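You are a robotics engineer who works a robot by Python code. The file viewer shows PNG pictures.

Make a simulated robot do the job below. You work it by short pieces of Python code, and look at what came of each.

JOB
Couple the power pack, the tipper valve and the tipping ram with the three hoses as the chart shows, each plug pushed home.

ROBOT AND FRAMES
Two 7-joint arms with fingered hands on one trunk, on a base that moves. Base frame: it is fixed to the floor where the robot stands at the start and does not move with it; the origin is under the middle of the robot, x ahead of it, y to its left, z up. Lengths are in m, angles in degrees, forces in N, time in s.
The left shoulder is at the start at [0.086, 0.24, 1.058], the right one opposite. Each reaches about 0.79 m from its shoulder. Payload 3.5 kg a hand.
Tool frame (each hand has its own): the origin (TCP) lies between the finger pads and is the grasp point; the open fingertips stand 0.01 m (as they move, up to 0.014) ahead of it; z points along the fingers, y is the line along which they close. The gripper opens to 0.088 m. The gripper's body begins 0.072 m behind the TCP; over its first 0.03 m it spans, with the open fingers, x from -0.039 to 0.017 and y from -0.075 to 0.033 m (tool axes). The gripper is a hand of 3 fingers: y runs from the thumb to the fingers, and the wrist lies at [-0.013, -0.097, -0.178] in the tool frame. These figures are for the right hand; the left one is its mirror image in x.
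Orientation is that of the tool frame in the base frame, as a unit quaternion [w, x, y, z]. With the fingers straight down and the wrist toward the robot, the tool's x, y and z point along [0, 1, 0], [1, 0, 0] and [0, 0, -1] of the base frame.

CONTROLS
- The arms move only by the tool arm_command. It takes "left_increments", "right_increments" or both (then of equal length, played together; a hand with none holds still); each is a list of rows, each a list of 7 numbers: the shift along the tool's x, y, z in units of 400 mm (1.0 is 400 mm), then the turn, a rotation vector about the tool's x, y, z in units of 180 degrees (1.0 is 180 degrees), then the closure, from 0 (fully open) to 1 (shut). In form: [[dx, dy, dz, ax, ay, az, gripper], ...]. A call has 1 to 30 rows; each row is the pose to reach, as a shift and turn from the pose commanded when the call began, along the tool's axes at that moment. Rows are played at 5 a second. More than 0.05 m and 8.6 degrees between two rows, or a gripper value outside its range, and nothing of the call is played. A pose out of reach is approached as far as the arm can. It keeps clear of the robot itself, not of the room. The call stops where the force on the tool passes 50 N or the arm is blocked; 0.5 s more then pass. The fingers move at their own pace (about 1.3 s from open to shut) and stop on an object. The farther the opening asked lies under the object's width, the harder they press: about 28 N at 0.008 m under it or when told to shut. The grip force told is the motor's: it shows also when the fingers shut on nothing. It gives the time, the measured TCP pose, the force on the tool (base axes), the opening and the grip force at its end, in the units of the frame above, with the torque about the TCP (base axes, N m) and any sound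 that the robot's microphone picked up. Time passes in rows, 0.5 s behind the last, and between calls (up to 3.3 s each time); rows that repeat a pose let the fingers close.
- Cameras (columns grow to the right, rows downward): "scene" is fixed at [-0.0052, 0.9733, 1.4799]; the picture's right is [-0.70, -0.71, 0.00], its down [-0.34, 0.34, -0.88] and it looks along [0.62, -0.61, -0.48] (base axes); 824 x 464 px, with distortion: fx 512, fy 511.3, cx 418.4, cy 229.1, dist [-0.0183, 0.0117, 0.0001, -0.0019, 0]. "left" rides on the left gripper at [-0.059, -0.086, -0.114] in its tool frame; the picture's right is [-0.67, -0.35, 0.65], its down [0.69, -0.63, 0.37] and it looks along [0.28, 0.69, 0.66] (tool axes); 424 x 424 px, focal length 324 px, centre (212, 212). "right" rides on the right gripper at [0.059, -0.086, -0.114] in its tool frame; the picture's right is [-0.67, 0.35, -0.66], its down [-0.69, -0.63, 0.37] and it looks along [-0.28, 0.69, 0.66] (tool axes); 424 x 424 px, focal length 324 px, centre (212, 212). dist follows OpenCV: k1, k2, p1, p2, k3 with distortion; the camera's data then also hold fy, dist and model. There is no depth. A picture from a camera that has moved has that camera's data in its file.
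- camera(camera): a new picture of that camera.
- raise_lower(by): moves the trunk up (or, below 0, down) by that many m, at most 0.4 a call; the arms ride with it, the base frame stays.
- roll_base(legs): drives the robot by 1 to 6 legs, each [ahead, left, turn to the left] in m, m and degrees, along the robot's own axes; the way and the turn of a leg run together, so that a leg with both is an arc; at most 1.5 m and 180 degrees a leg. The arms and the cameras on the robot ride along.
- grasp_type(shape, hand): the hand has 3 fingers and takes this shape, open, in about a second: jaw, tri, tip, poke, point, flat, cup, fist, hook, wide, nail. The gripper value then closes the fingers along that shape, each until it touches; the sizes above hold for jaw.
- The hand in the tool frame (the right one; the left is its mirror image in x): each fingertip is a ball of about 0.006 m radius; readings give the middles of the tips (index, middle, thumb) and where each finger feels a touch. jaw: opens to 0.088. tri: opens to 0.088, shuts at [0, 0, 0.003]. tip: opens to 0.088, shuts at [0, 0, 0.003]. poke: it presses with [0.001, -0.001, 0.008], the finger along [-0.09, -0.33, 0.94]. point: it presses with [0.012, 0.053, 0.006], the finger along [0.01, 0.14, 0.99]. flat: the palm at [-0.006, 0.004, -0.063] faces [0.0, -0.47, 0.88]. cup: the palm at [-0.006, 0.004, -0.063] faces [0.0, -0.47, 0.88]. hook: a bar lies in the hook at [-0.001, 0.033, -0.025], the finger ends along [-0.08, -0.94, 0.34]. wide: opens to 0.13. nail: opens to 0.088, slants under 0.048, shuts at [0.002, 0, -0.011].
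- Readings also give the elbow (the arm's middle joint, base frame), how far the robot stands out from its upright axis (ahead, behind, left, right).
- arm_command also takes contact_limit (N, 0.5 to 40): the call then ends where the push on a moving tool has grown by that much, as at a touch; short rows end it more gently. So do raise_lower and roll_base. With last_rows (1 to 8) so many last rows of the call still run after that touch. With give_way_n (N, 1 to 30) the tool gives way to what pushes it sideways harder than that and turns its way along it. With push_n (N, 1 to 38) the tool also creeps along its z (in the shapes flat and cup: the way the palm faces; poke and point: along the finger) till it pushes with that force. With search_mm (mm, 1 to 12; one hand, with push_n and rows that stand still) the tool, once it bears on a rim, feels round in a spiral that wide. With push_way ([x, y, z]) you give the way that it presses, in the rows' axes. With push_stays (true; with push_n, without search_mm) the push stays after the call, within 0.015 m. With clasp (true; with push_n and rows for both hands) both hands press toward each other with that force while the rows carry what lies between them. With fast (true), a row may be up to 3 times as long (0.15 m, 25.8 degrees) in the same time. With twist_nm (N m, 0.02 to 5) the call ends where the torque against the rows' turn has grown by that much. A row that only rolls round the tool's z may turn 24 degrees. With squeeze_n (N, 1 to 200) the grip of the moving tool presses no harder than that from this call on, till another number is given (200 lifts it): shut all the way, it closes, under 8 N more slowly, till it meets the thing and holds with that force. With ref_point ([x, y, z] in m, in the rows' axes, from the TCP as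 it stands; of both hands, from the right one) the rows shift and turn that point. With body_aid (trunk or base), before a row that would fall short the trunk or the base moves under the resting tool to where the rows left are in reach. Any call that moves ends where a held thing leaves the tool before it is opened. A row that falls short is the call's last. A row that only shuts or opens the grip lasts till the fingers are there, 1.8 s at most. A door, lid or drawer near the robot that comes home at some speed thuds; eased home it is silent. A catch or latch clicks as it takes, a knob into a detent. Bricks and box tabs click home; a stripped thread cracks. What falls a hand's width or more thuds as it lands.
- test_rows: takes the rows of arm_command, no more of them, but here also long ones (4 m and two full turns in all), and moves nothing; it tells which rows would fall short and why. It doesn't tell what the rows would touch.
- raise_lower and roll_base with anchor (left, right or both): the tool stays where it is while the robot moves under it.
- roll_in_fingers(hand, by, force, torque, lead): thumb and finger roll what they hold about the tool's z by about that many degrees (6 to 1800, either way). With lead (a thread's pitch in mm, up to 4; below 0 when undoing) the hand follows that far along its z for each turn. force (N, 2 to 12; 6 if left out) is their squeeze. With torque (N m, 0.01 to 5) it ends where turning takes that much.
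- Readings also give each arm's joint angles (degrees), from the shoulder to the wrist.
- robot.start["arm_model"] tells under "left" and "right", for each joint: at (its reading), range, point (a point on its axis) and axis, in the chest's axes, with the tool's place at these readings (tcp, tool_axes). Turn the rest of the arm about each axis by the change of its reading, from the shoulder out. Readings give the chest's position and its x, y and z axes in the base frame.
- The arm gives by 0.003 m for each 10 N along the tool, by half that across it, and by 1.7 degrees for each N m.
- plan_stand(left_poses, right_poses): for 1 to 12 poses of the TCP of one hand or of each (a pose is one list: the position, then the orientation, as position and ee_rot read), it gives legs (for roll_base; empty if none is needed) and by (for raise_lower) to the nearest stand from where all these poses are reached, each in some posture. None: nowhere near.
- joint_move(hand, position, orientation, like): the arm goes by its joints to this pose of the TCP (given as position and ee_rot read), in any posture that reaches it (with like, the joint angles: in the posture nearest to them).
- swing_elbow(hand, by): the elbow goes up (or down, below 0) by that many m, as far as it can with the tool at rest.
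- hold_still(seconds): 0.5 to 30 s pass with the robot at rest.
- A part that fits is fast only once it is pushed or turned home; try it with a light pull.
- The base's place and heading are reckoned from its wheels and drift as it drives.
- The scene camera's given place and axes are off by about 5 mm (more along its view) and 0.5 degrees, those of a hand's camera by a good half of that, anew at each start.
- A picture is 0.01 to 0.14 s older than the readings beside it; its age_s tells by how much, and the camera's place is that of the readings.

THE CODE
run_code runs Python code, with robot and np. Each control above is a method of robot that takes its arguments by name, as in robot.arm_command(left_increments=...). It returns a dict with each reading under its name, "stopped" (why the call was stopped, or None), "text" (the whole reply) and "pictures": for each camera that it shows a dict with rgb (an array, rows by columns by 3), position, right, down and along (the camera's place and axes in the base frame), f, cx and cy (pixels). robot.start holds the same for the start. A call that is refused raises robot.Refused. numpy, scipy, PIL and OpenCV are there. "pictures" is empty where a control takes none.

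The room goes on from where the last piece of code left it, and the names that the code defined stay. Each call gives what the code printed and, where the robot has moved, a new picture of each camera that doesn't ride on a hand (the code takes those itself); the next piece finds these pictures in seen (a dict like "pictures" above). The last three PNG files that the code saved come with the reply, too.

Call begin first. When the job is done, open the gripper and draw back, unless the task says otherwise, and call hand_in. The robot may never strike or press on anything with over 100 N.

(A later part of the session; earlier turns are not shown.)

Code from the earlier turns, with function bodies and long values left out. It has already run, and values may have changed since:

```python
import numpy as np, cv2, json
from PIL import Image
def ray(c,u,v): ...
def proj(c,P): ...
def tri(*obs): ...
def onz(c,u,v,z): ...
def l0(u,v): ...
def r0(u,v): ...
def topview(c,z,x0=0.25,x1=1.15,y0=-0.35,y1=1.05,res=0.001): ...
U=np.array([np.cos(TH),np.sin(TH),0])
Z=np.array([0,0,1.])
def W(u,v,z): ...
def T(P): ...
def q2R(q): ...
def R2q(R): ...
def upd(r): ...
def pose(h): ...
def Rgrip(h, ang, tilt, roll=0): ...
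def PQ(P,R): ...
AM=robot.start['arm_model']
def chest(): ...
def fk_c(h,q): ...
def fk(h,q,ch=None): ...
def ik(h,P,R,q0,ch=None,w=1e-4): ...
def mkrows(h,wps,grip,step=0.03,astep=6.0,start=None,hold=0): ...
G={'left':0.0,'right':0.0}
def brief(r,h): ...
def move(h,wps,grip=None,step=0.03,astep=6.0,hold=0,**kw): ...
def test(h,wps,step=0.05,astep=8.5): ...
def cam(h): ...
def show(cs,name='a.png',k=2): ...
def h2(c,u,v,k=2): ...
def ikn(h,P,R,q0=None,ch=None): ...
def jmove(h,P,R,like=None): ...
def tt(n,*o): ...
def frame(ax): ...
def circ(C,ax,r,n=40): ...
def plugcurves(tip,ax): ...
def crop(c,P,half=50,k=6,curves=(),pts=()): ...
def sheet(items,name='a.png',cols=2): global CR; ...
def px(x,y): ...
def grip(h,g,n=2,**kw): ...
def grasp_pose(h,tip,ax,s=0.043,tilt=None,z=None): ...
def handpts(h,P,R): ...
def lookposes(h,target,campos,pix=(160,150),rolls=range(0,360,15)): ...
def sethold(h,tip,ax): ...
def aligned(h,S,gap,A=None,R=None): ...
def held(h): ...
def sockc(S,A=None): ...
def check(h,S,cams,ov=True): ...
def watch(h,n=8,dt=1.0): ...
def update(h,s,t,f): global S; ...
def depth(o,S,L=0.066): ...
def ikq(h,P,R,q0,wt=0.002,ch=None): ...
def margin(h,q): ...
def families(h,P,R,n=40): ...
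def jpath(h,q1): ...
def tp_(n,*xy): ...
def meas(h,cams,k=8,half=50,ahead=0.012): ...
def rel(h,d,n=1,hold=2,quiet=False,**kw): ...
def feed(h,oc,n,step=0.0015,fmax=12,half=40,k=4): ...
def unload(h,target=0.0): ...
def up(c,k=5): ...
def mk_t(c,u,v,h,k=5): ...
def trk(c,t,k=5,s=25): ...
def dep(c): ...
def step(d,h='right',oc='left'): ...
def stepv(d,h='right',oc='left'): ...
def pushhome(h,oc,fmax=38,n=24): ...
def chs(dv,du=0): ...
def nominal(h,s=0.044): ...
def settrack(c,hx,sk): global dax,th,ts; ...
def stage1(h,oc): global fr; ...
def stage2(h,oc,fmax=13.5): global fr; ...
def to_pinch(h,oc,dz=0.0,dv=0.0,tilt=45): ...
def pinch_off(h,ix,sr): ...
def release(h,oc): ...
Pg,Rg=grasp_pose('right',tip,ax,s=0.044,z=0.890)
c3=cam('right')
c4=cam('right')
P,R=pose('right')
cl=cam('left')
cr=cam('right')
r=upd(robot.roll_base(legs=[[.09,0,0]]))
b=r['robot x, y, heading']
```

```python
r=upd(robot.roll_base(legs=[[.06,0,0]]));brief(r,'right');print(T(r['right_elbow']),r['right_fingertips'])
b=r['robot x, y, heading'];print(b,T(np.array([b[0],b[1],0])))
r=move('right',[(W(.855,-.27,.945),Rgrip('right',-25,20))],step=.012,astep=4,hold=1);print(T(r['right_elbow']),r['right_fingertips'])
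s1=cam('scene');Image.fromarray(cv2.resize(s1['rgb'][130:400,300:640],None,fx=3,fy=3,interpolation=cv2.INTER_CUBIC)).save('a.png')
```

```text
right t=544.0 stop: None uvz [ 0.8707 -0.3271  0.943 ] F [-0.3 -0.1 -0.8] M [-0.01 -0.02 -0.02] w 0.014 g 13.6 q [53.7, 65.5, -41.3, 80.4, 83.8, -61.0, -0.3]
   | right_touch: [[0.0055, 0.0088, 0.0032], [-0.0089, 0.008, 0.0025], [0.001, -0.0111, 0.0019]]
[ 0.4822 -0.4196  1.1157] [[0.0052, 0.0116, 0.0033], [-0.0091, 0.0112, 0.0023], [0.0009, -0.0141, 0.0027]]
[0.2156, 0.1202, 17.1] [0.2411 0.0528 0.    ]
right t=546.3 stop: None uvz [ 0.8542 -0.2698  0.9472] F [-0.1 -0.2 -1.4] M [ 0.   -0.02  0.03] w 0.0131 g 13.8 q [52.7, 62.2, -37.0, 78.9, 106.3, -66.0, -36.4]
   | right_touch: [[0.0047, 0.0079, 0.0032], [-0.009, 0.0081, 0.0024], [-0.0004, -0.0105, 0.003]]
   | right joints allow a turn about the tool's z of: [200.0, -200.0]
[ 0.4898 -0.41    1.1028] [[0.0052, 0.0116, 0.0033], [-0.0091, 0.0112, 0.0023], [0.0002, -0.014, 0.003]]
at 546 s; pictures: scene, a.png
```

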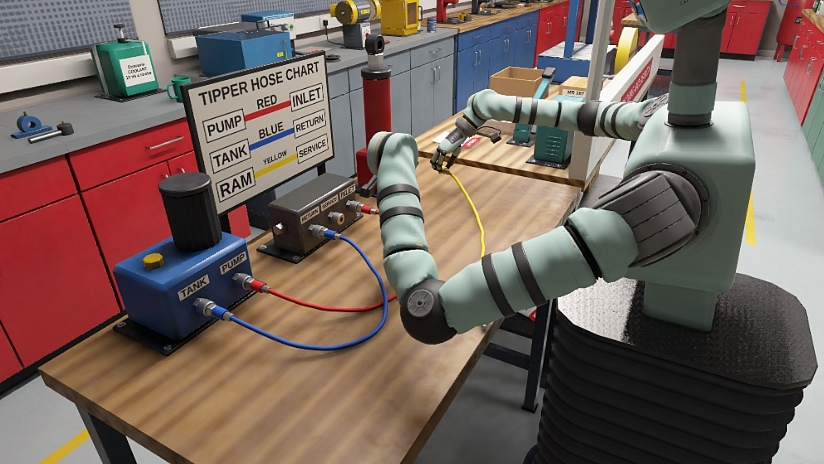

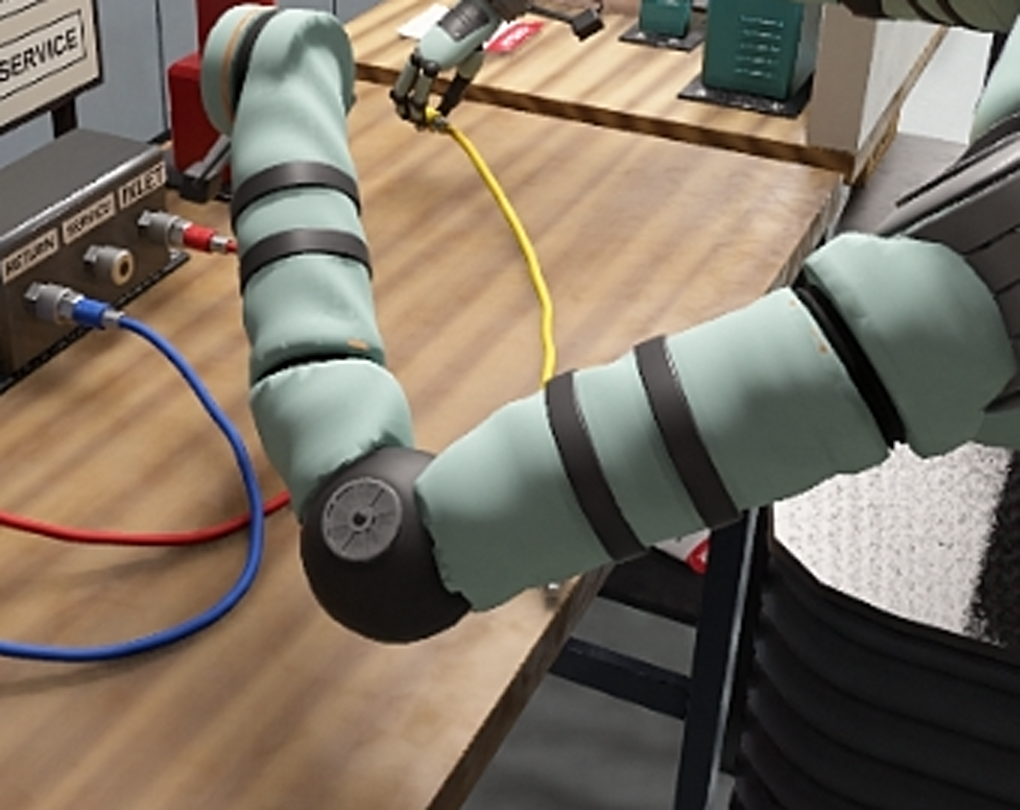

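```python
print(T(onz(s1,484,326.5,0.89)),T(onz(s1,483,240,0.885)),T(onz(s1,462,339,0.89)))
print([T(onz(s1,300+x/3,130+y/3,0.88)) for x,y in [(572,592),(470,770),(840,175)]])
r=upd(robot.swing_elbow(hand='left',by=0.15));brief(r,'left');print(T(r['left_elbow']))
s1=cam('scene');Image.fromarray(cv2.resize(s1['rgb'][130:400,300:640],None,fx=3,fy=3,interpolation=cv2.INTER_CUBIC)).save('a.png')
```

```text
[0.5138 0.2542 0.89  ] [ 0.6351 -0.0377  0.885 ] [0.5345 0.303  0.89  ]
[array([0.5064, 0.2391, 0.88  ]), array([0.5003, 0.3975, 0.88  ]), array([ 0.5072, -0.4503,  0.88  ])]
left t=547.6 stop: None uvz [0.8175 0.0833 1.1038] F [-0.   0.3 -0.1] M [-0.01  0.02  0.  ] w 0.0106 g 0.1 q [80.5, 60.2, -68.3, 105.2, 102.1, -22.2, -107.9]
   | right_touch: [[0.0047, 0.0087, 0.0023], [-0.0096, 0.0084, 0.0029], [0.0003, -0.0107, 0.0024]]
[0.5403 0.4756 1.1911]
at 548 s; pictures: scene, a.png
```

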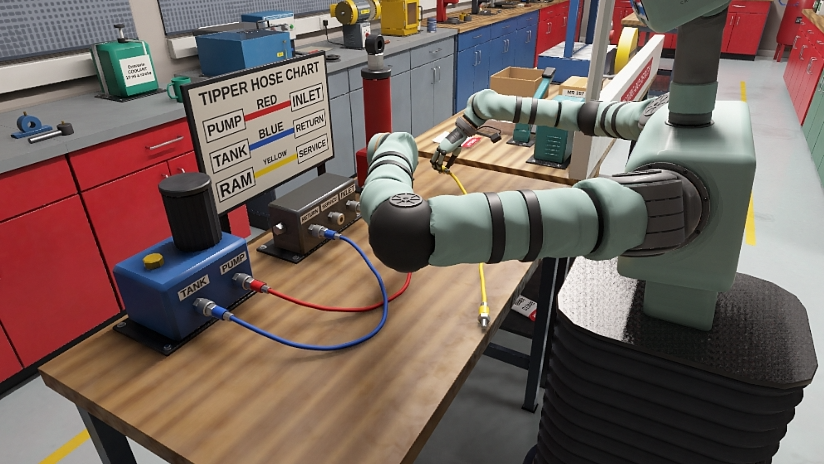

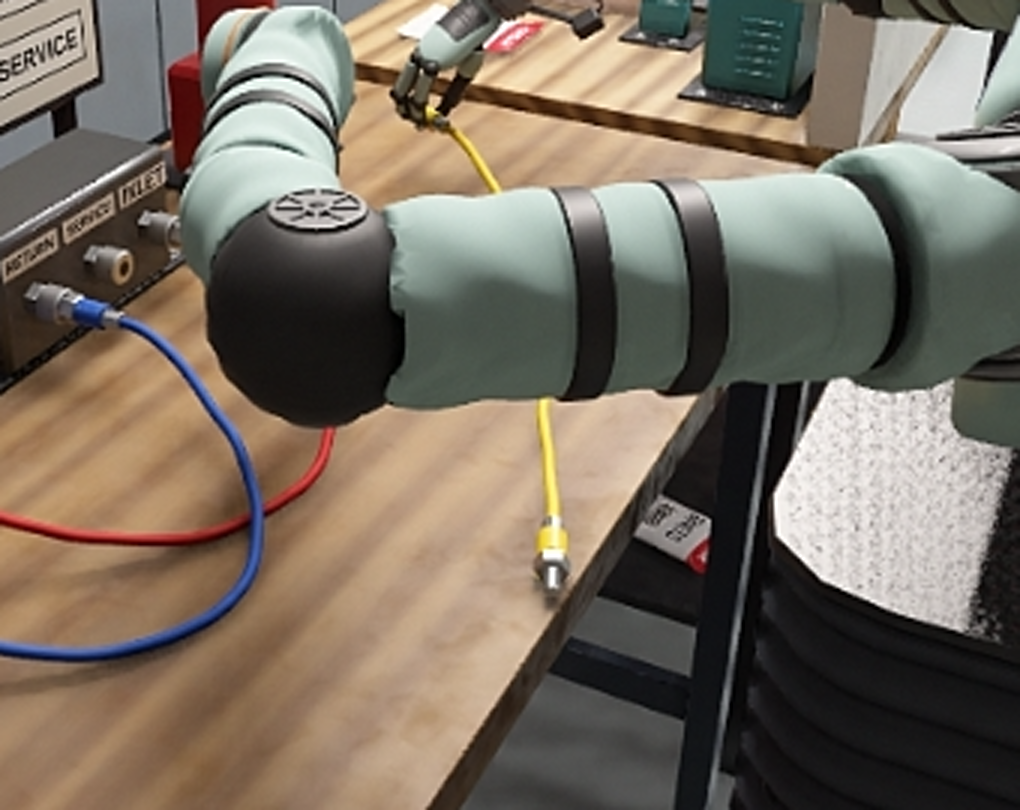

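```python
r=move('right',[(W(.87,-.33,.945),Rgrip('right',-55,20))],step=.008,astep=3,hold=1);print(T(r['right_elbow']),r['right_fingertips'])
s1=cam('scene');Image.fromarray(cv2.resize(s1['rgb'][130:400,300:640],None,fx=3,fy=3,interpolation=cv2.INTER_CUBIC)).save('a.png')
```

```text
right t=550.8 stop: None uvz [ 0.8707 -0.3282  0.9446] F [ 0.5  0.6 -0.6] M [ 0.01 -0.01  0.02] w 0.0131 g 13.9 q [53.2, 65.3, -40.9, 79.8, 84.2, -60.1, -2.2]
   | right_touch: [[0.0054, 0.0084, 0.003], [-0.0088, 0.0076, 0.0033], [0.0004, -0.0112, 0.0036]]
   | right joints allow a turn about the tool's z of: [160.0, -70.0]
[ 0.4833 -0.4216  1.1151] [[0.0052, 0.0116, 0.0033], [-0.0091, 0.0112, 0.0023], [0.0002, -0.014, 0.003]]
at 551 s; pictures: scene, a.png
```

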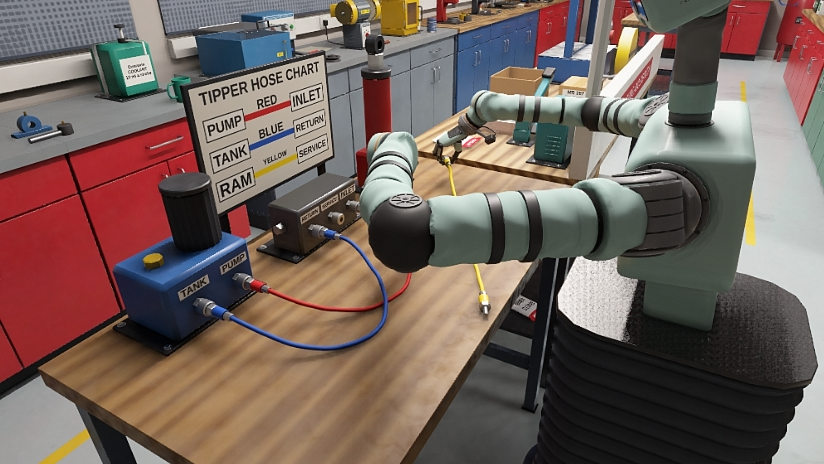

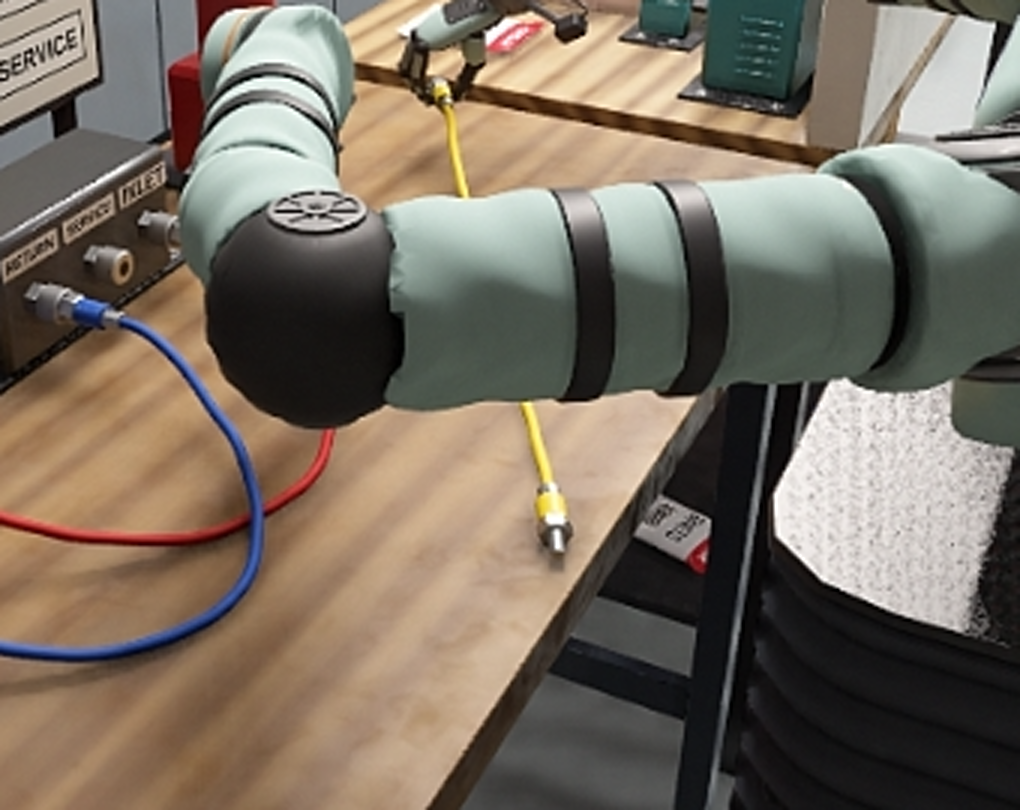

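```python
f3=lambda x,y:(s1,300+(x+.5)/3-.5,130+(y+.5)/3-.5)
t0=onz(*f3(558,551),0.89);f0=onz(*f3(546,484),0.89);print(T(t0),T(f0),np.degrees(np.arctan2(*T(t0-f0)[1::-1])))
print(AM['left']['range'])
for du,dv in [(-.14,-.07),(-.14,-.11),(-.17,-.07),(-.11,-.07),(-.11,-.11)]:
    ch=chs(dv,du)
    for ang in (110,120):
        P,R=W(.55,.18,.893),Rgrip('left',ang,20)
        q,e=ikn('left',P,R,ch=ch);pts=fk('left',q,ch)[2]
        print(du,dv,'L',ang,np.round(q),round(e,4),'elb',np.round(T(pts[3]),2))
    P,R=W(.76,-.38,.945),Rgrip('right',-65,20)
    q,e=ikn('right',P,R,ch=ch);pts=fk('right',q,ch)[2]
    print('     R',np.round(q),round(e,4),'elb',np.round(T(pts[3]),2),'wr',np.round(T(pts[5]),2))
```

```text
[0.5253 0.218  0.89  ] [0.5585 0.1568 0.89  ] 118.4696782496281
[[-66.0, 170.0], [-23.0, 147.0], [-147.0, 147.0], [2.0, 144.0], [-164.0, 164.0], [-164.0, 164.0], [-172.0, 172.0]]
-0.14 -0.07 L 110 [  30.   15.  -25.  116.   53. -161.  105.] 0.0002 elb [0.3  0.27 0.91]
-0.14 -0.07 L 120 [  29.    4.  -18.  112.   38. -161.  100.] 0.0002 elb [0.29 0.21 0.9 ]
     R [ 60.  58. -45.  73.  74. -64.  14.] 0.0 elb [ 0.38 -0.46  1.11] wr [ 0.65 -0.38  1.12]
-0.14 -0.11 L 110 [  38.   39.  -38.  119.   77. -157.  125.] 0.0 elb [0.33 0.33 0.98]
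-0.14 -0.11 L 120 [  28.   11.  -17.  114.   45. -161.  101.] 0.0002 elb [0.29 0.21 0.91]
     R [ 62.  55. -47.  76.  71. -67.  21.] 0.0 elb [ 0.39 -0.49  1.11] wr [ 0.65 -0.38  1.12]
-0.17 -0.07 L 110 [  45.   33.  -42.  110.   76. -156.  126.] 0.0 elb [0.33 0.34 0.99]
-0.17 -0.07 L 120 [  35.    9.  -21.  105.   47. -161.  107.] 0.0002 elb [0.29 0.24 0.92]
     R [ 66.  54. -48.  61.  77. -61.   7.] 0.0 elb [ 0.37 -0.44  1.12] wr [ 0.65 -0.38  1.12]
-0.11 -0.07 L 110 [  24.    9.  -23.  122.   44. -161.   97.] 0.0002 elb [0.29 0.25 0.89]
-0.11 -0.07 L 120 [  24.   -0.  -19.  118.   32. -161.   96.] 0.0002 elb [0.29 0.2  0.89]
     R [ 55.  62. -42.  83.  73. -67.  19.] 0.0 elb [ 0.38 -0.48  1.11] wr [ 0.65 -0.38  1.12]
-0.11 -0.11 L 110 [  41.   46.  -46.  126.   89. -161.  140.] 0.0001 elb [0.36 0.36 1.01]
-0.11 -0.11 L 120 [  55.   52.  -62.  122.  104. -161.  163.] 0.0002 elb [0.4  0.36 1.07]
     R [ 57.  59. -44.  86.  70. -71.  27.] 0.0 elb [ 0.4  -0.51  1.1 ] wr [ 0.65 -0.38  1.12]
at 551 s; pictures: none, as the robot has not moved
```

```python
for du,dv in [(-.16,-.11),(-.18,-.12),(-.18,-.15)]:
    ch=chs(dv,du)
    for ang,tl in ((110,20),(118,20),(118,12),(110,12)):
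        P,R=W(.547,.18,.893),Rgrip('left',ang,tl)
        q,e=ikn('left',P,R,ch=ch);pts=fk('left',q,ch)[2]
        print(du,dv,'L',ang,tl,np.round(q),round(e,4),'elb',np.round(T(pts[3]),2))
    P,R=W(.76,-.38,.945),Rgrip('right',-65,20)
    q,e=ikn('right',P,R,ch=ch);pts=fk('right',q,ch)[2]
    print('     R',np.round(q),round(e,4),'elb',np.round(T(pts[3]),2),'wr',np.round(T(pts[5]),2))
# neighbour post and beam
print(T(onz(s1,583,182,0.88)),T(onz(s1,569,178,0.88)))
```

```text
-0.16 -0.11 L 110 20 [  40.   39.  -38.  115.   73. -151.  120.] 0.0 elb [0.32 0.33 0.99]
-0.16 -0.11 L 118 20 [  32.   18.  -21.  112.   55. -161.  108.] 0.0002 elb [0.29 0.24 0.92]
-0.16 -0.11 L 118 12 [  39.   40.  -36.  116.   75. -149.  128.] 0.0 elb [0.31 0.34 0.99]
-0.16 -0.11 L 110 12 [  37.   42.  -35.  118.   68. -138.  114.] 0.0 elb [0.3  0.35 0.99]
     R [ 65.  53. -49.  69.  72. -65.  17.] 0.0 elb [ 0.38 -0.47  1.11] wr [ 0.65 -0.38  1.12]
-0.18 -0.12 L 110 20 [  42.   40.  -38.  111.   69. -143.  112.] 0.0 elb [0.3  0.32 1.  ]
-0.18 -0.12 L 118 20 [  43.   37.  -37.  108.   77. -155.  127.] 0.0 elb [0.31 0.31 0.99]
-0.18 -0.12 L 118 12 [  41.   41.  -35.  112.   71. -142.  121.] 0.0 elb [0.3  0.33 0.99]
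-0.18 -0.12 L 110 12 [  39.   43.  -35.  114.   65. -132.  108.] 0.0 elb [0.29 0.34 1.  ]
     R [ 69.  49. -52.  61.  73. -63.  14.] 0.0 elb [ 0.38 -0.46  1.12] wr [ 0.65 -0.38  1.12]
-0.18 -0.15 L 110 20 [  39.   43.  -35.  112.   66. -138.  106.] 0.0 elb [0.29 0.31 1.  ]
-0.18 -0.15 L 118 20 [  41.   41.  -35.  109.   72. -148.  119.] 0.0 elb [0.3 0.3 1. ]
-0.18 -0.15 L 118 12 [  38.   44.  -32.  113.   68. -136.  115.] 0.0 elb [0.28 0.32 1.  ]
-0.18 -0.15 L 110 12 [  36.   46.  -31.  115.   63. -127.  102.] 0.0 elb [0.27 0.33 1.  ]
     R [ 70.  47. -53.  63.  71. -64.  19.] 0.0 elb [ 0.38 -0.48  1.12] wr [ 0.65 -0.38  1.12]
[ 0.5099 -0.4998  0.88  ] [ 0.5534 -0.5096  0.88  ]
at 551 s; pictures: none, as the robot has not moved
```

```python
r=upd(robot.roll_base(legs=[[-.11,-.05,0]]));brief(r,'right');print(T(r['right_elbow']),r['right_fingertips'])
r=upd(robot.roll_base(legs=[[-.07,-.07,0]],anchor='right'));brief(r,'right');brief(r,'left');print(T(r['right_elbow']),r['right_fingertips'])
b=r['robot x, y, heading'];print(b,T(np.array([b[0],b[1],0])))
q,e=ikn('left',W(.58,.17,1.06),Rgrip('left',90,10));print(np.round(q),e);jpath('left',q)
s1=cam('scene');Image.fromarray(cv2.resize(s1['rgb'][130:400,300:640],None,fx=3,fy=3,interpolation=cv2.INTER_CUBIC)).save('a.png')
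```

```text
right t=552.5 stop: None uvz [ 0.7582 -0.3798  0.946 ] F [ 0.9  0.1 -0.2] M [0.02 0.02 0.  ] w 0.0131 g 14.3 q [53.1, 65.4, -40.8, 79.9, 84.2, -60.0, -2.3]
   | right_touch: [[0.0045, 0.0088, 0.003], [-0.0092, 0.0073, 0.0026], [0.0002, -0.011, 0.0032]]
[ 0.372  -0.4687  1.1134] [[0.0052, 0.0116, 0.0033], [-0.0091, 0.0112, 0.0023], [0.0002, -0.014, 0.003]]
right t=555.2 stop: None uvz [ 0.7602 -0.3795  0.9439] F [-0.1  0.  -1.1] M [ 0.01 -0.01 -0.03] w 0.0127 g 13.9 q [65.6, 48.9, -44.7, 61.0, 79.4, -62.0, -3.5]
   | right_touch: [[0.0061, 0.0088, 0.0025], [-0.0087, 0.0097, 0.0026], [0.0013, -0.0097, 0.0025]]
left t=555.2 stop: None uvz [ 0.6346 -0.0377  1.1033] F [-0.4  0.7  0.1] M [-0.01  0.03  0.02] w 0.0106 g 0.0 q [80.5, 60.2, -68.1, 105.4, 102.1, -22.5, -107.8]
   | right_touch: [[0.0061, 0.0088, 0.0025], [-0.0087, 0.0097, 0.0026], [0.0013, -0.0097, 0.0025]]
[ 0.367  -0.4693  1.1094] [[0.0066, 0.0119, 0.0032], [-0.0093, 0.013, 0.0038], [0.0016, -0.0145, 0.0022]]
[0.078, -0.052, 17.5] [ 0.0596 -0.0723  0.    ]
[  55.   46.  -20.  114.   92. -140.   91.] 3.310712723166755e-05
hand box [ 0.4374 -0.0905  1.0238] [0.667  0.1982 1.2457]
at 555 s; pictures: scene, a.png
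```

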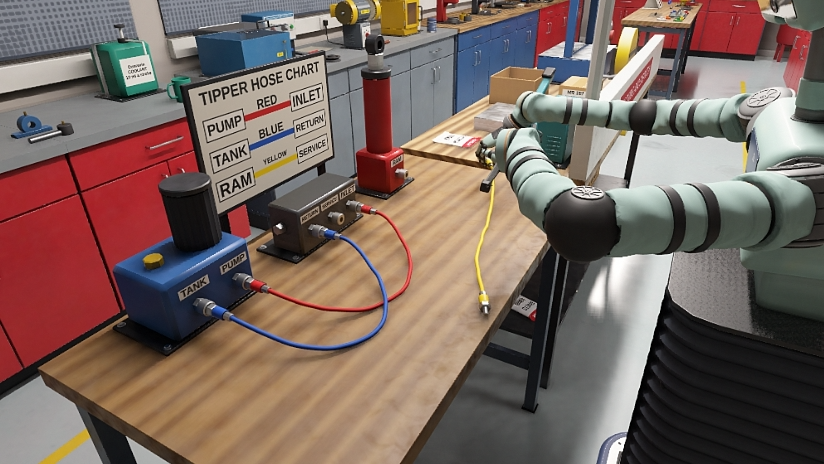

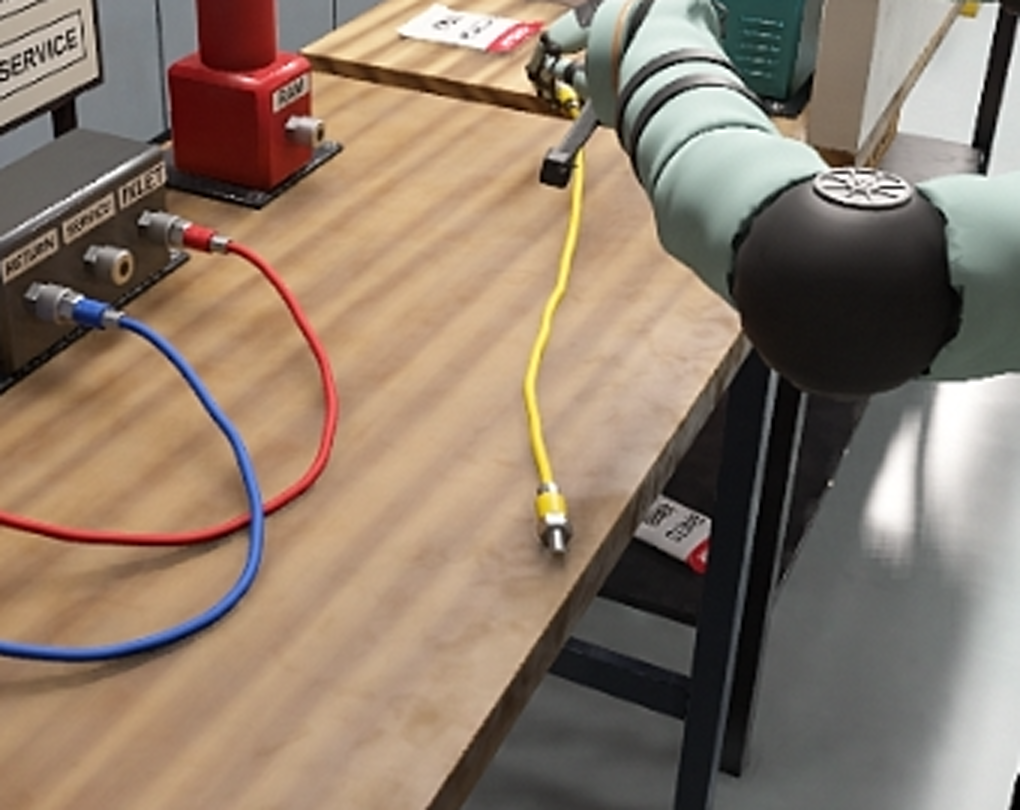

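```python
r=jmove('left',W(.58,.17,1.06),Rgrip('left',90,10),like=q)
r=upd(robot.grasp_type(shape='jaw',hand='left'));G['left']=0
r=move('left',[(W(.535,.225,1.0),Rgrip('left',110,0))],grip=0.6,step=.012,astep=4,hold=2)
c1=cam('left')
r=move('left',[(W(.53,.15,.97),Rgrip('left',108,20))],step=.012,astep=4,hold=1);print(T(r['left_elbow']))
c2=cam('left');X=(t0+f0)/2;sheet([crop(c1,X,80,5),crop(c2,X,80,5)])
```

```text
left t=558.6 stop: None uvz [0.5798 0.1693 1.0597] F [-0.5 -1.2  0.1] M [ 0.03 -0.01  0.  ] w 0.0107 g 0.1 q [57.0, 50.2, -23.5, 114.4, 93.2, -136.2, 92.0]
   | right_touch: [[0.0068, 0.0091, 0.0028], [-0.0085, 0.0097, 0.0028], [0.0009, -0.01, 0.0031]]
elbow [0.336  0.3487 1.0852]
left t=561.9 stop: None uvz [0.5368 0.2252 1.0011] F [ 0.  -0.6  0.3] M [0.   0.04 0.02] w 0.0356 g 0.1 q [38.3, 56.9, -16.4, 123.8, 86.4, -129.8, 108.0]
   | left_mean force: [-0.06, -0.18, -0.18]
   | right_mean force: [0.29, -0.09, -0.99]
   | right_touch: [[0.004, 0.0096, 0.0028], [-0.0098, 0.0079, 0.0029], [0.0003, -0.0104, 0.0021]]
   | left joints allow a turn about the tool's z of: [140.0, -40.0]
left t=564.2 stop: None uvz [0.5291 0.1496 0.9698] F [-0.4  0.4  0.5] M [-0.02  0.01 -0.02] w 0.0354 g 0.0 q [64.8, 52.3, -55.8, 119.9, 102.7, -152.9, 140.3]
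   | right_touch: [[0.0037, 0.0087, 0.003], [-0.0101, 0.0079, 0.0026], [0.0003, -0.0105, 0.0018]]
   | left joints allow a turn about the tool's z of: [150.0, -20.0]
[0.3517 0.3378 1.11  ]
at 564 s; pictures: scene, a.png
```

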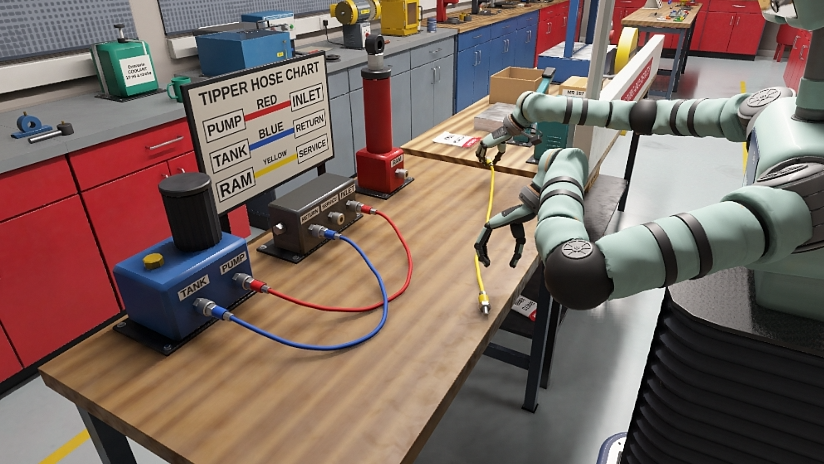

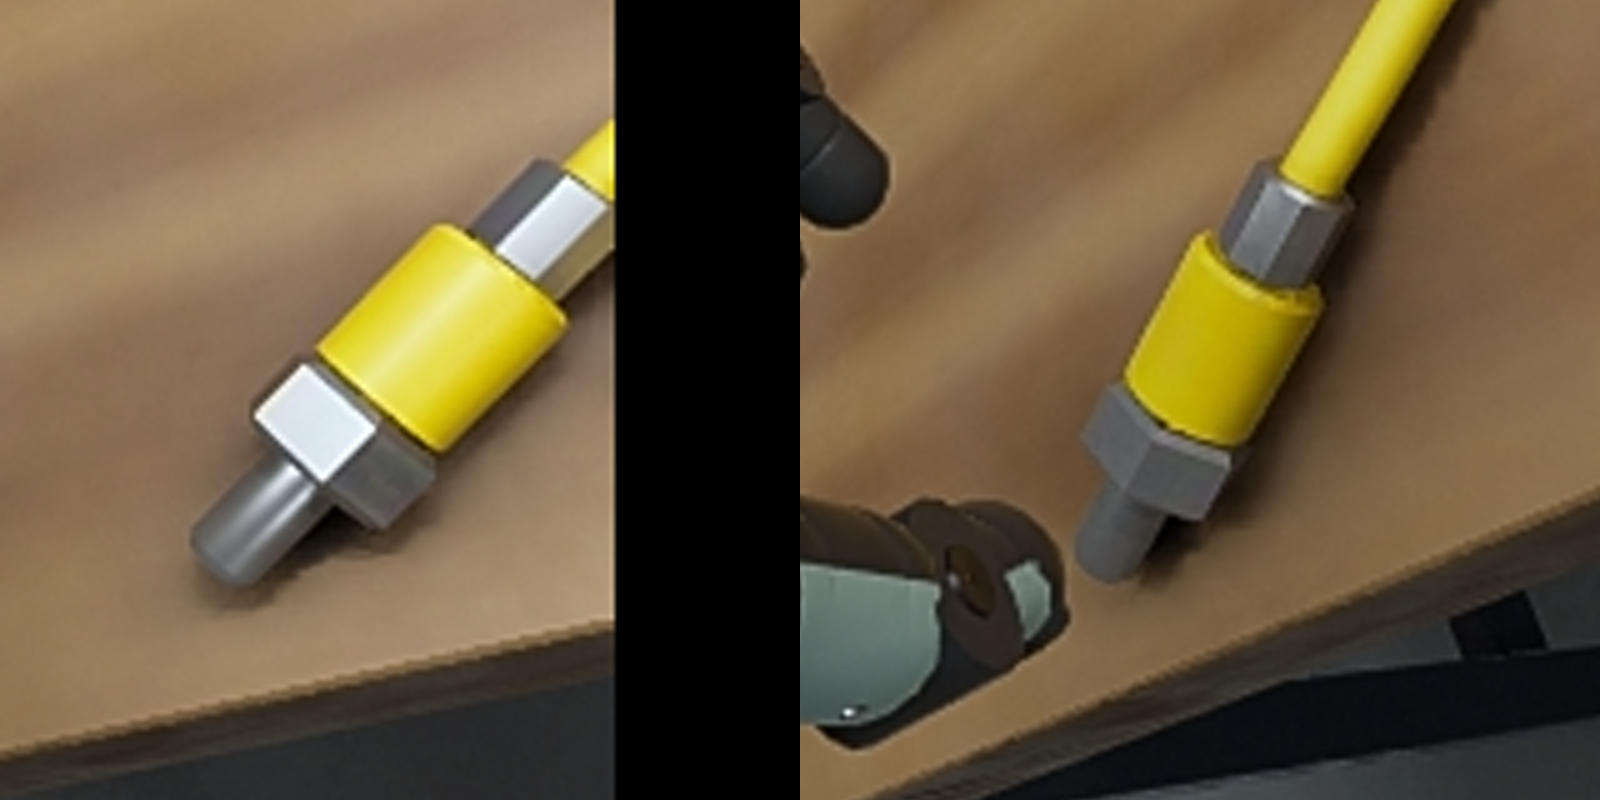

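```python
tip=tp_('tip',(214,566),(1103,566));fe=tp_('ferr',(582,190),(1310,182))
ax=(tip-fe)/np.linalg.norm(tip-fe);print(T(ax),np.linalg.norm(tip-fe),np.degrees(np.arctan2(*T(ax)[1::-1])))
print(T(onz(*px(214,566),0.891)),T(onz(*px(1103,566),0.891)),T(onz(*px(582,190),0.889)),T(onz(*px(1310,182),0.889)))
Pg,Rg=grasp_pose('left',tip,ax,s=0.044,z=0.890);print(T(Pg))
r=test('left',[(Pg+Z*.025,Rg),(Pg,Rg)])
```

```text
tip [0.529  0.2179 0.8883] [0.3 0.3]
ferr [0.5613 0.1584 0.8875] [0.2 0.2]
[-0.4762  0.8793  0.0124] 0.0676876369865463 118.43864224795114
[0.5288 0.217  0.891 ] [0.5279 0.215  0.891 ] [0.5609 0.1583 0.889 ] [0.5603 0.1573 0.889 ]
[0.5505 0.1783 0.8928]
every row is in reach
left fingertips at the last pose, as now bent (base frame): [[0.494, 0.345, 0.887], [0.485, 0.354, 0.891], [0.457, 0.314, 0.89]]
at 564 s; pictures: scene
```

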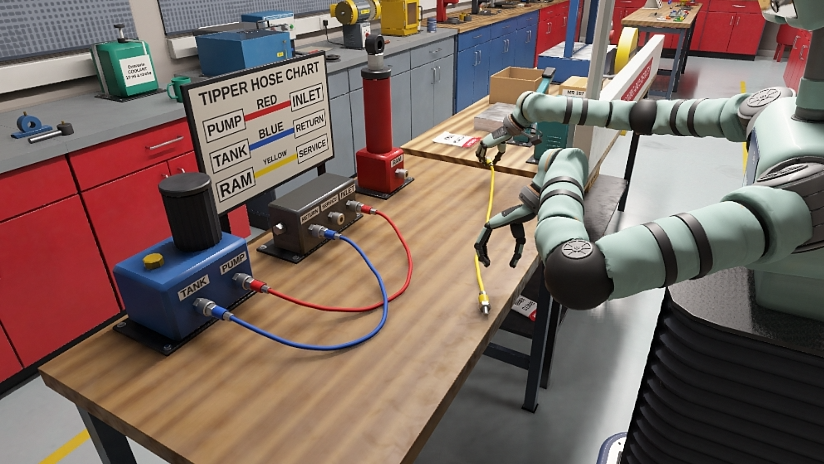

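```python
r=move('left',[(Pg+Z*.025,Rg)],step=.012,astep=4,hold=1)
r=move('left',[(Pg,Rg)],step=.005,astep=4,hold=1,contact_limit=3)
r=grip('left',1.0,3,squeeze_n=14)
c3=cam('left')
r=rel('left',Z*.04+U*.015,5,hold=2)
c4=cam('left');P,R=pose('left');sheet([crop(c3,Pg,100,4),crop(c4,P,100,4)]);print(r['left_fingertips'])
```

```text
left t=566.1 stop: None uvz [0.5494 0.1781 0.9163] F [0.3 0.  0.9] M [0.   0.01 0.02] w 0.0354 g 0.0 q [62.9, 51.9, -61.6, 109.9, 90.5, -140.6, 136.8]
   | right_touch: [[0.0042, 0.0085, 0.0029], [-0.0099, 0.008, 0.0039], [-0.0011, -0.0114, 0.0015]]
   | left joints allow a turn about the tool's z of: [160.0, -20.0]
left t=567.7 stop: None uvz [0.5505 0.178  0.8932] F [0.  0.5 0. ] M [ 0.01  0.02 -0.01] w 0.0354 g 0.0 q [60.4, 50.5, -62.0, 108.1, 85.0, -137.3, 134.2]
   | right_touch: [[0.0038, 0.0082, 0.0027], [-0.0096, 0.0085, 0.0033], [-0.0002, -0.0107, 0.0019]]
   | left joints allow a turn about the tool's z of: [170.0, -20.0]
left t=569.6 stop: None uvz [0.5505 0.178  0.893 ] F [ 0.7 -0.  -0.4] M [0.02 0.   0.  ] w 0.0161 g 13.6 q [60.4, 50.5, -62.0, 108.1, 85.0, -137.2, 134.2]
   | left_mean force: [0.1, 0.04, 0.04]
   | left_touch: [[-0.0035, 0.0084, 0.0029], [0.0098, 0.0084, 0.0029], [-0.001, -0.0103, 0.0026]]
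   | right_mean force: [0.0, 0.1, -0.73]
   | right_touch: [[0.0061, 0.008, 0.0032], [-0.01, 0.0085, 0.0027], [-0.001, -0.0105, 0.0017]]
   | left joints allow a turn about the tool's z of: [170.0, -20.0]
   tips [[-0.0044, 0.0122, 0.0027], [0.0099, 0.012, 0.003], [-0.0004, -0.0139, 0.0019]]
left t=571.1 stop: None uvz [0.5649 0.1804 0.9325] F [ 0.2 -0.7 -1. ] M [0.01 0.03 0.  ] w 0.0154 g 14.1 q [65.2, 51.9, -60.5, 107.2, 91.4, -139.9, 133.8]
   | left_mean force: [0.2, -0.35, -0.66]
   | left_touch: [[-0.0045, 0.0079, 0.0021], [0.01, 0.0075, 0.003], [-0.0011, -0.0116, 0.0021]]
   | right_mean force: [0.21, -0.06, -1.03]
   | right_touch: [[0.0054, 0.0078, 0.0027], [-0.0096, 0.0076, 0.0033], [-0.0001, -0.0107, 0.0028]]
   | left joints allow a turn about the tool's z of: [160.0, -20.0]
[[-0.0055, 0.0124, 0.0029], [0.0099, 0.012, 0.003], [-0.0008, -0.0147, 0.0018]]
at 571 s; pictures: scene, a.png
```

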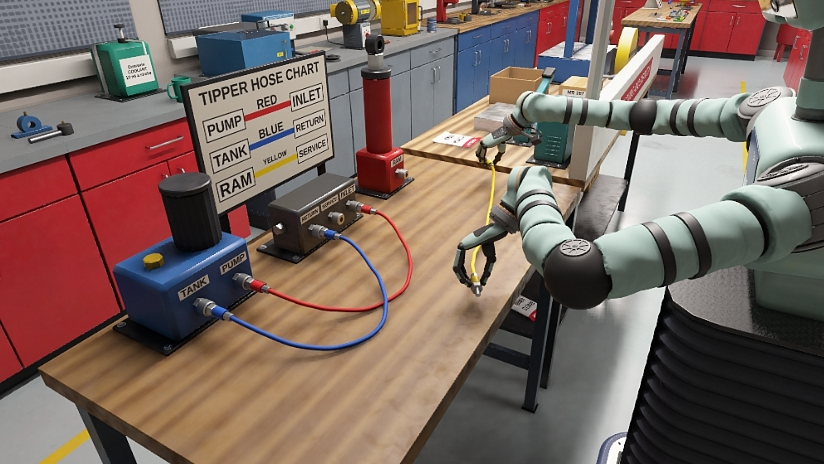

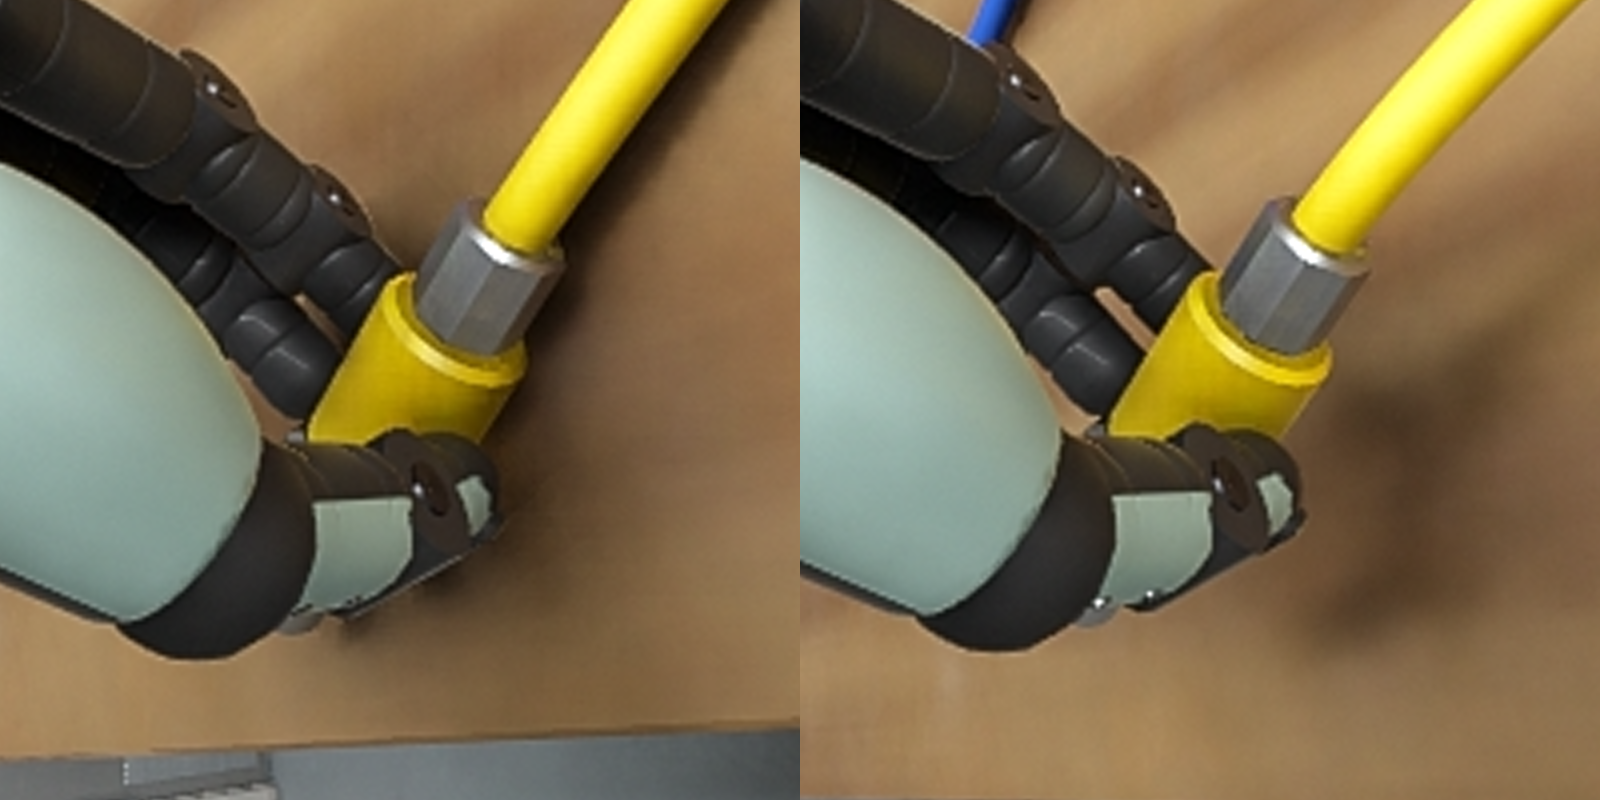

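```python
r=move('left',[(W(.65,.14,.965),Rgrip('left',70,20))],step=.012,astep=4,hold=1);print(T(r['left_elbow']))
r=upd(robot.roll_base(legs=[[.03,.12,0],[.06,0,0]],anchor='both'));brief(r,'right');brief(r,'left');print(T(r['right_elbow']),T(r['left_elbow']),r['right_fingertips'],r['left_fingertips'])
b=r['robot x, y, heading'];print(b,T(np.array([b[0],b[1],0])))
```

```text
left t=574.3 stop: None uvz [0.6503 0.1391 0.9676] F [ 0.4  0.7 -1.2] M [0.   0.01 0.  ] w 0.0155 g 14.2 q [64.2, 52.5, -51.3, 99.7, 66.9, -90.5, 57.6]
   | left_touch: [[-0.0049, 0.0079, 0.0031], [0.0099, 0.0083, 0.0033], [0.0001, -0.0107, 0.0025]]
   | right_touch: [[0.0056, 0.0085, 0.0029], [-0.0096, 0.0081, 0.0031], [0.0007, -0.0106, 0.002]]
   | left joints allow a turn about the tool's z of: [120.0, -130.0]
[0.3512 0.3461 1.113 ]
right t=579.1 stop: None uvz [ 0.7591 -0.379   0.9447] F [0.4 0.1 0.7] M [-0.   -0.01  0.01] w 0.0133 g 13.5 q [46.8, 69.9, -35.2, 79.0, 90.2, -58.5, -11.5]
   | left_touch: [[-0.005, 0.008, 0.0032], [0.0102, 0.0079, 0.0028], [0.0, -0.0112, 0.0017]]
   | right_touch: [[0.0063, 0.0087, 0.0027], [-0.0097, 0.0076, 0.0022], [0.002, -0.0114, 0.0024]]
left t=579.1 stop: None uvz [0.6506 0.1385 0.9675] F [ 0.2 -0.2  0.1] M [ 0.01 -0.    0.02] w 0.0155 g 14.1 q [68.5, 39.2, -58.1, 113.8, 73.1, -118.1, 89.5]
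   | left_touch: [[-0.005, 0.008, 0.0032], [0.0102, 0.0079, 0.0028], [0.0, -0.0112, 0.0017]]
   | right_touch: [[0.0063, 0.0087, 0.0027], [-0.0097, 0.0076, 0.0022], [0.002, -0.0114, 0.0024]]
[ 0.3631 -0.436   1.1197] [0.4743 0.4016 1.0922] [[0.0051, 0.0114, 0.0026], [-0.0096, 0.0119, 0.0019], [0.0011, -0.0151, 0.0018]] [[-0.0055, 0.0124, 0.0029], [0.0099, 0.012, 0.003], [-0.0003, -0.0145, 0.0022]]
[0.127, 0.0919, 17.5] [0.1481 0.0513 0.    ]
at 579 s; pictures: scene
```

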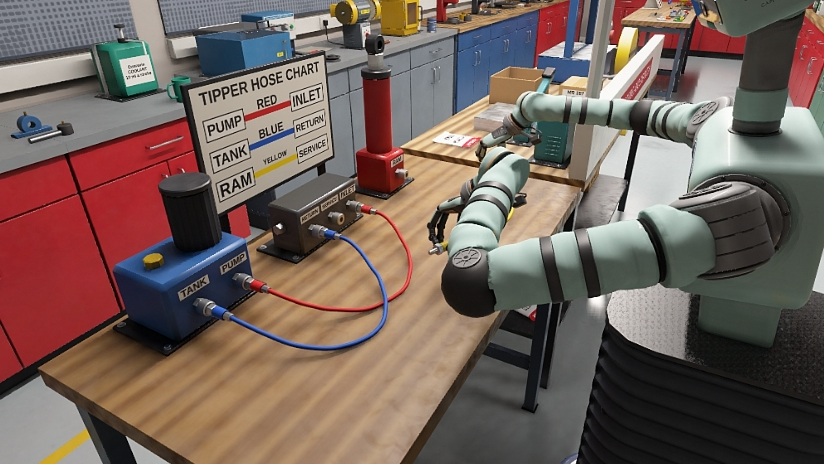

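```python
r=move('left',[(W(.72,.07,1.0),Rgrip('left',30,20))],step=.012,astep=4,hold=0)
r=move('right',[(W(.755,-.195,.945),Rgrip('right',0,20))],step=.012,astep=4,hold=1);print(T(r['right_elbow']))
r=move('left',[(W(.72,.04,1.01),Rgrip('left',5,20))],step=.012,astep=4,hold=1)
r=upd(robot.roll_base(legs=[[.10,0,0]]));brief(r,'right');brief(r,'left');print(T(r['right_elbow']),T(r['left_elbow']),r['right_fingertips'],r['left_fingertips'])
b=r['robot x, y, heading'];print(b,T(np.array([b[0],b[1],0])))
cl=cam('left');cr=cam('right');show([cl,cr])
```

```text
left t=582.2 stop: None uvz [0.721  0.0721 1.0001] F [ 0.8  0.6 -0.4] M [0.03 0.01 0.03] w 0.0144 g 14.1 q [72.9, 34.9, -51.7, 94.0, 75.8, -81.4, 25.0]
   | left_touch: [[-0.0039, 0.0073, 0.0037], [0.009, 0.0083, 0.0033], [0.0006, -0.0108, 0.002]]
   | right_touch: [[0.006, 0.0074, 0.0029], [-0.0084, 0.0074, 0.0034], [0.0015, -0.0112, 0.0011]]
   | left joints allow a turn about the tool's z of: [100.0, -130.0]
right t=585.8 stop: None uvz [ 0.7569 -0.1957  0.9446] F [-0.2  0.1 -0.6] M [ 0.   -0.03  0.01] w 0.0133 g 13.6 q [56.6, 52.7, -35.2, 72.8, 119.0, -81.1, -54.8]
   | left_touch: [[-0.0039, 0.0077, 0.0034], [0.0102, 0.0068, 0.0026], [-0.0005, -0.0105, 0.0025]]
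   | right_touch: [[0.0061, 0.0076, 0.0036], [-0.0098, 0.0077, 0.0027], [0.0012, -0.0107, 0.0024]]
   | right joints allow a turn about the tool's z of: [230.0, -180.0]
[ 0.4294 -0.3755  1.0909]
left t=587.6 stop: None uvz [0.7199 0.0407 1.0101] F [-0.4  0.2 -0.5] M [ 0.02 -0.05 -0.02] w 0.0137 g 13.9 q [74.5, 31.3, -48.3, 84.5, 93.6, -76.7, -10.5]
   | left_touch: [[-0.0045, 0.0079, 0.0031], [0.0097, 0.007, 0.0033], [0.0002, -0.0103, 0.0038]]
   | right_touch: [[0.0063, 0.0071, 0.003], [-0.0095, 0.0087, 0.0032], [0.0008, -0.0116, 0.0021]]
   | left joints allow a turn about the tool's z of: [80.0, -140.0]
right t=589.2 stop: None uvz [ 0.8617 -0.1943  0.9428] F [-0.   0.5 -1.1] M [ 0.04 -0.02  0.  ] w 0.0133 g 14.1 q [56.7, 52.5, -35.2, 72.3, 119.4, -81.5, -55.2]
   | left_touch: [[-0.0042, 0.0083, 0.0036], [0.0098, 0.0071, 0.0028], [-0.0007, -0.0106, 0.0031]]
   | right_touch: [[0.0061, 0.0074, 0.0027], [-0.0086, 0.0088, 0.0023], [0.0015, -0.011, 0.0019]]
left t=589.2 stop: None uvz [0.8268 0.0397 1.0089] F [-0.2 -0.2 -0.1] M [-0.01 -0.02  0.  ] w 0.0137 g 14.3 q [74.5, 31.3, -48.2, 84.4, 93.6, -76.7, -10.5]
   | left_touch: [[-0.0042, 0.0083, 0.0036], [0.0098, 0.0071, 0.0028], [-0.0007, -0.0106, 0.0031]]
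   | right_touch: [[0.0061, 0.0074, 0.0027], [-0.0086, 0.0088, 0.0023], [0.0015, -0.011, 0.0019]]
[ 0.5335 -0.372   1.089 ] [0.6034 0.3594 1.1137] [[0.0051, 0.0114, 0.0026], [-0.0096, 0.0119, 0.0019], [0.0011, -0.0151, 0.0018]] [[-0.0047, 0.011, 0.0035], [0.0105, 0.0108, 0.0029], [-0.0006, -0.0151, 0.0031]]
[0.2272, 0.1283, 17.1] [0.2546 0.0572 0.    ]
at 589 s; pictures: scene, a.png
```

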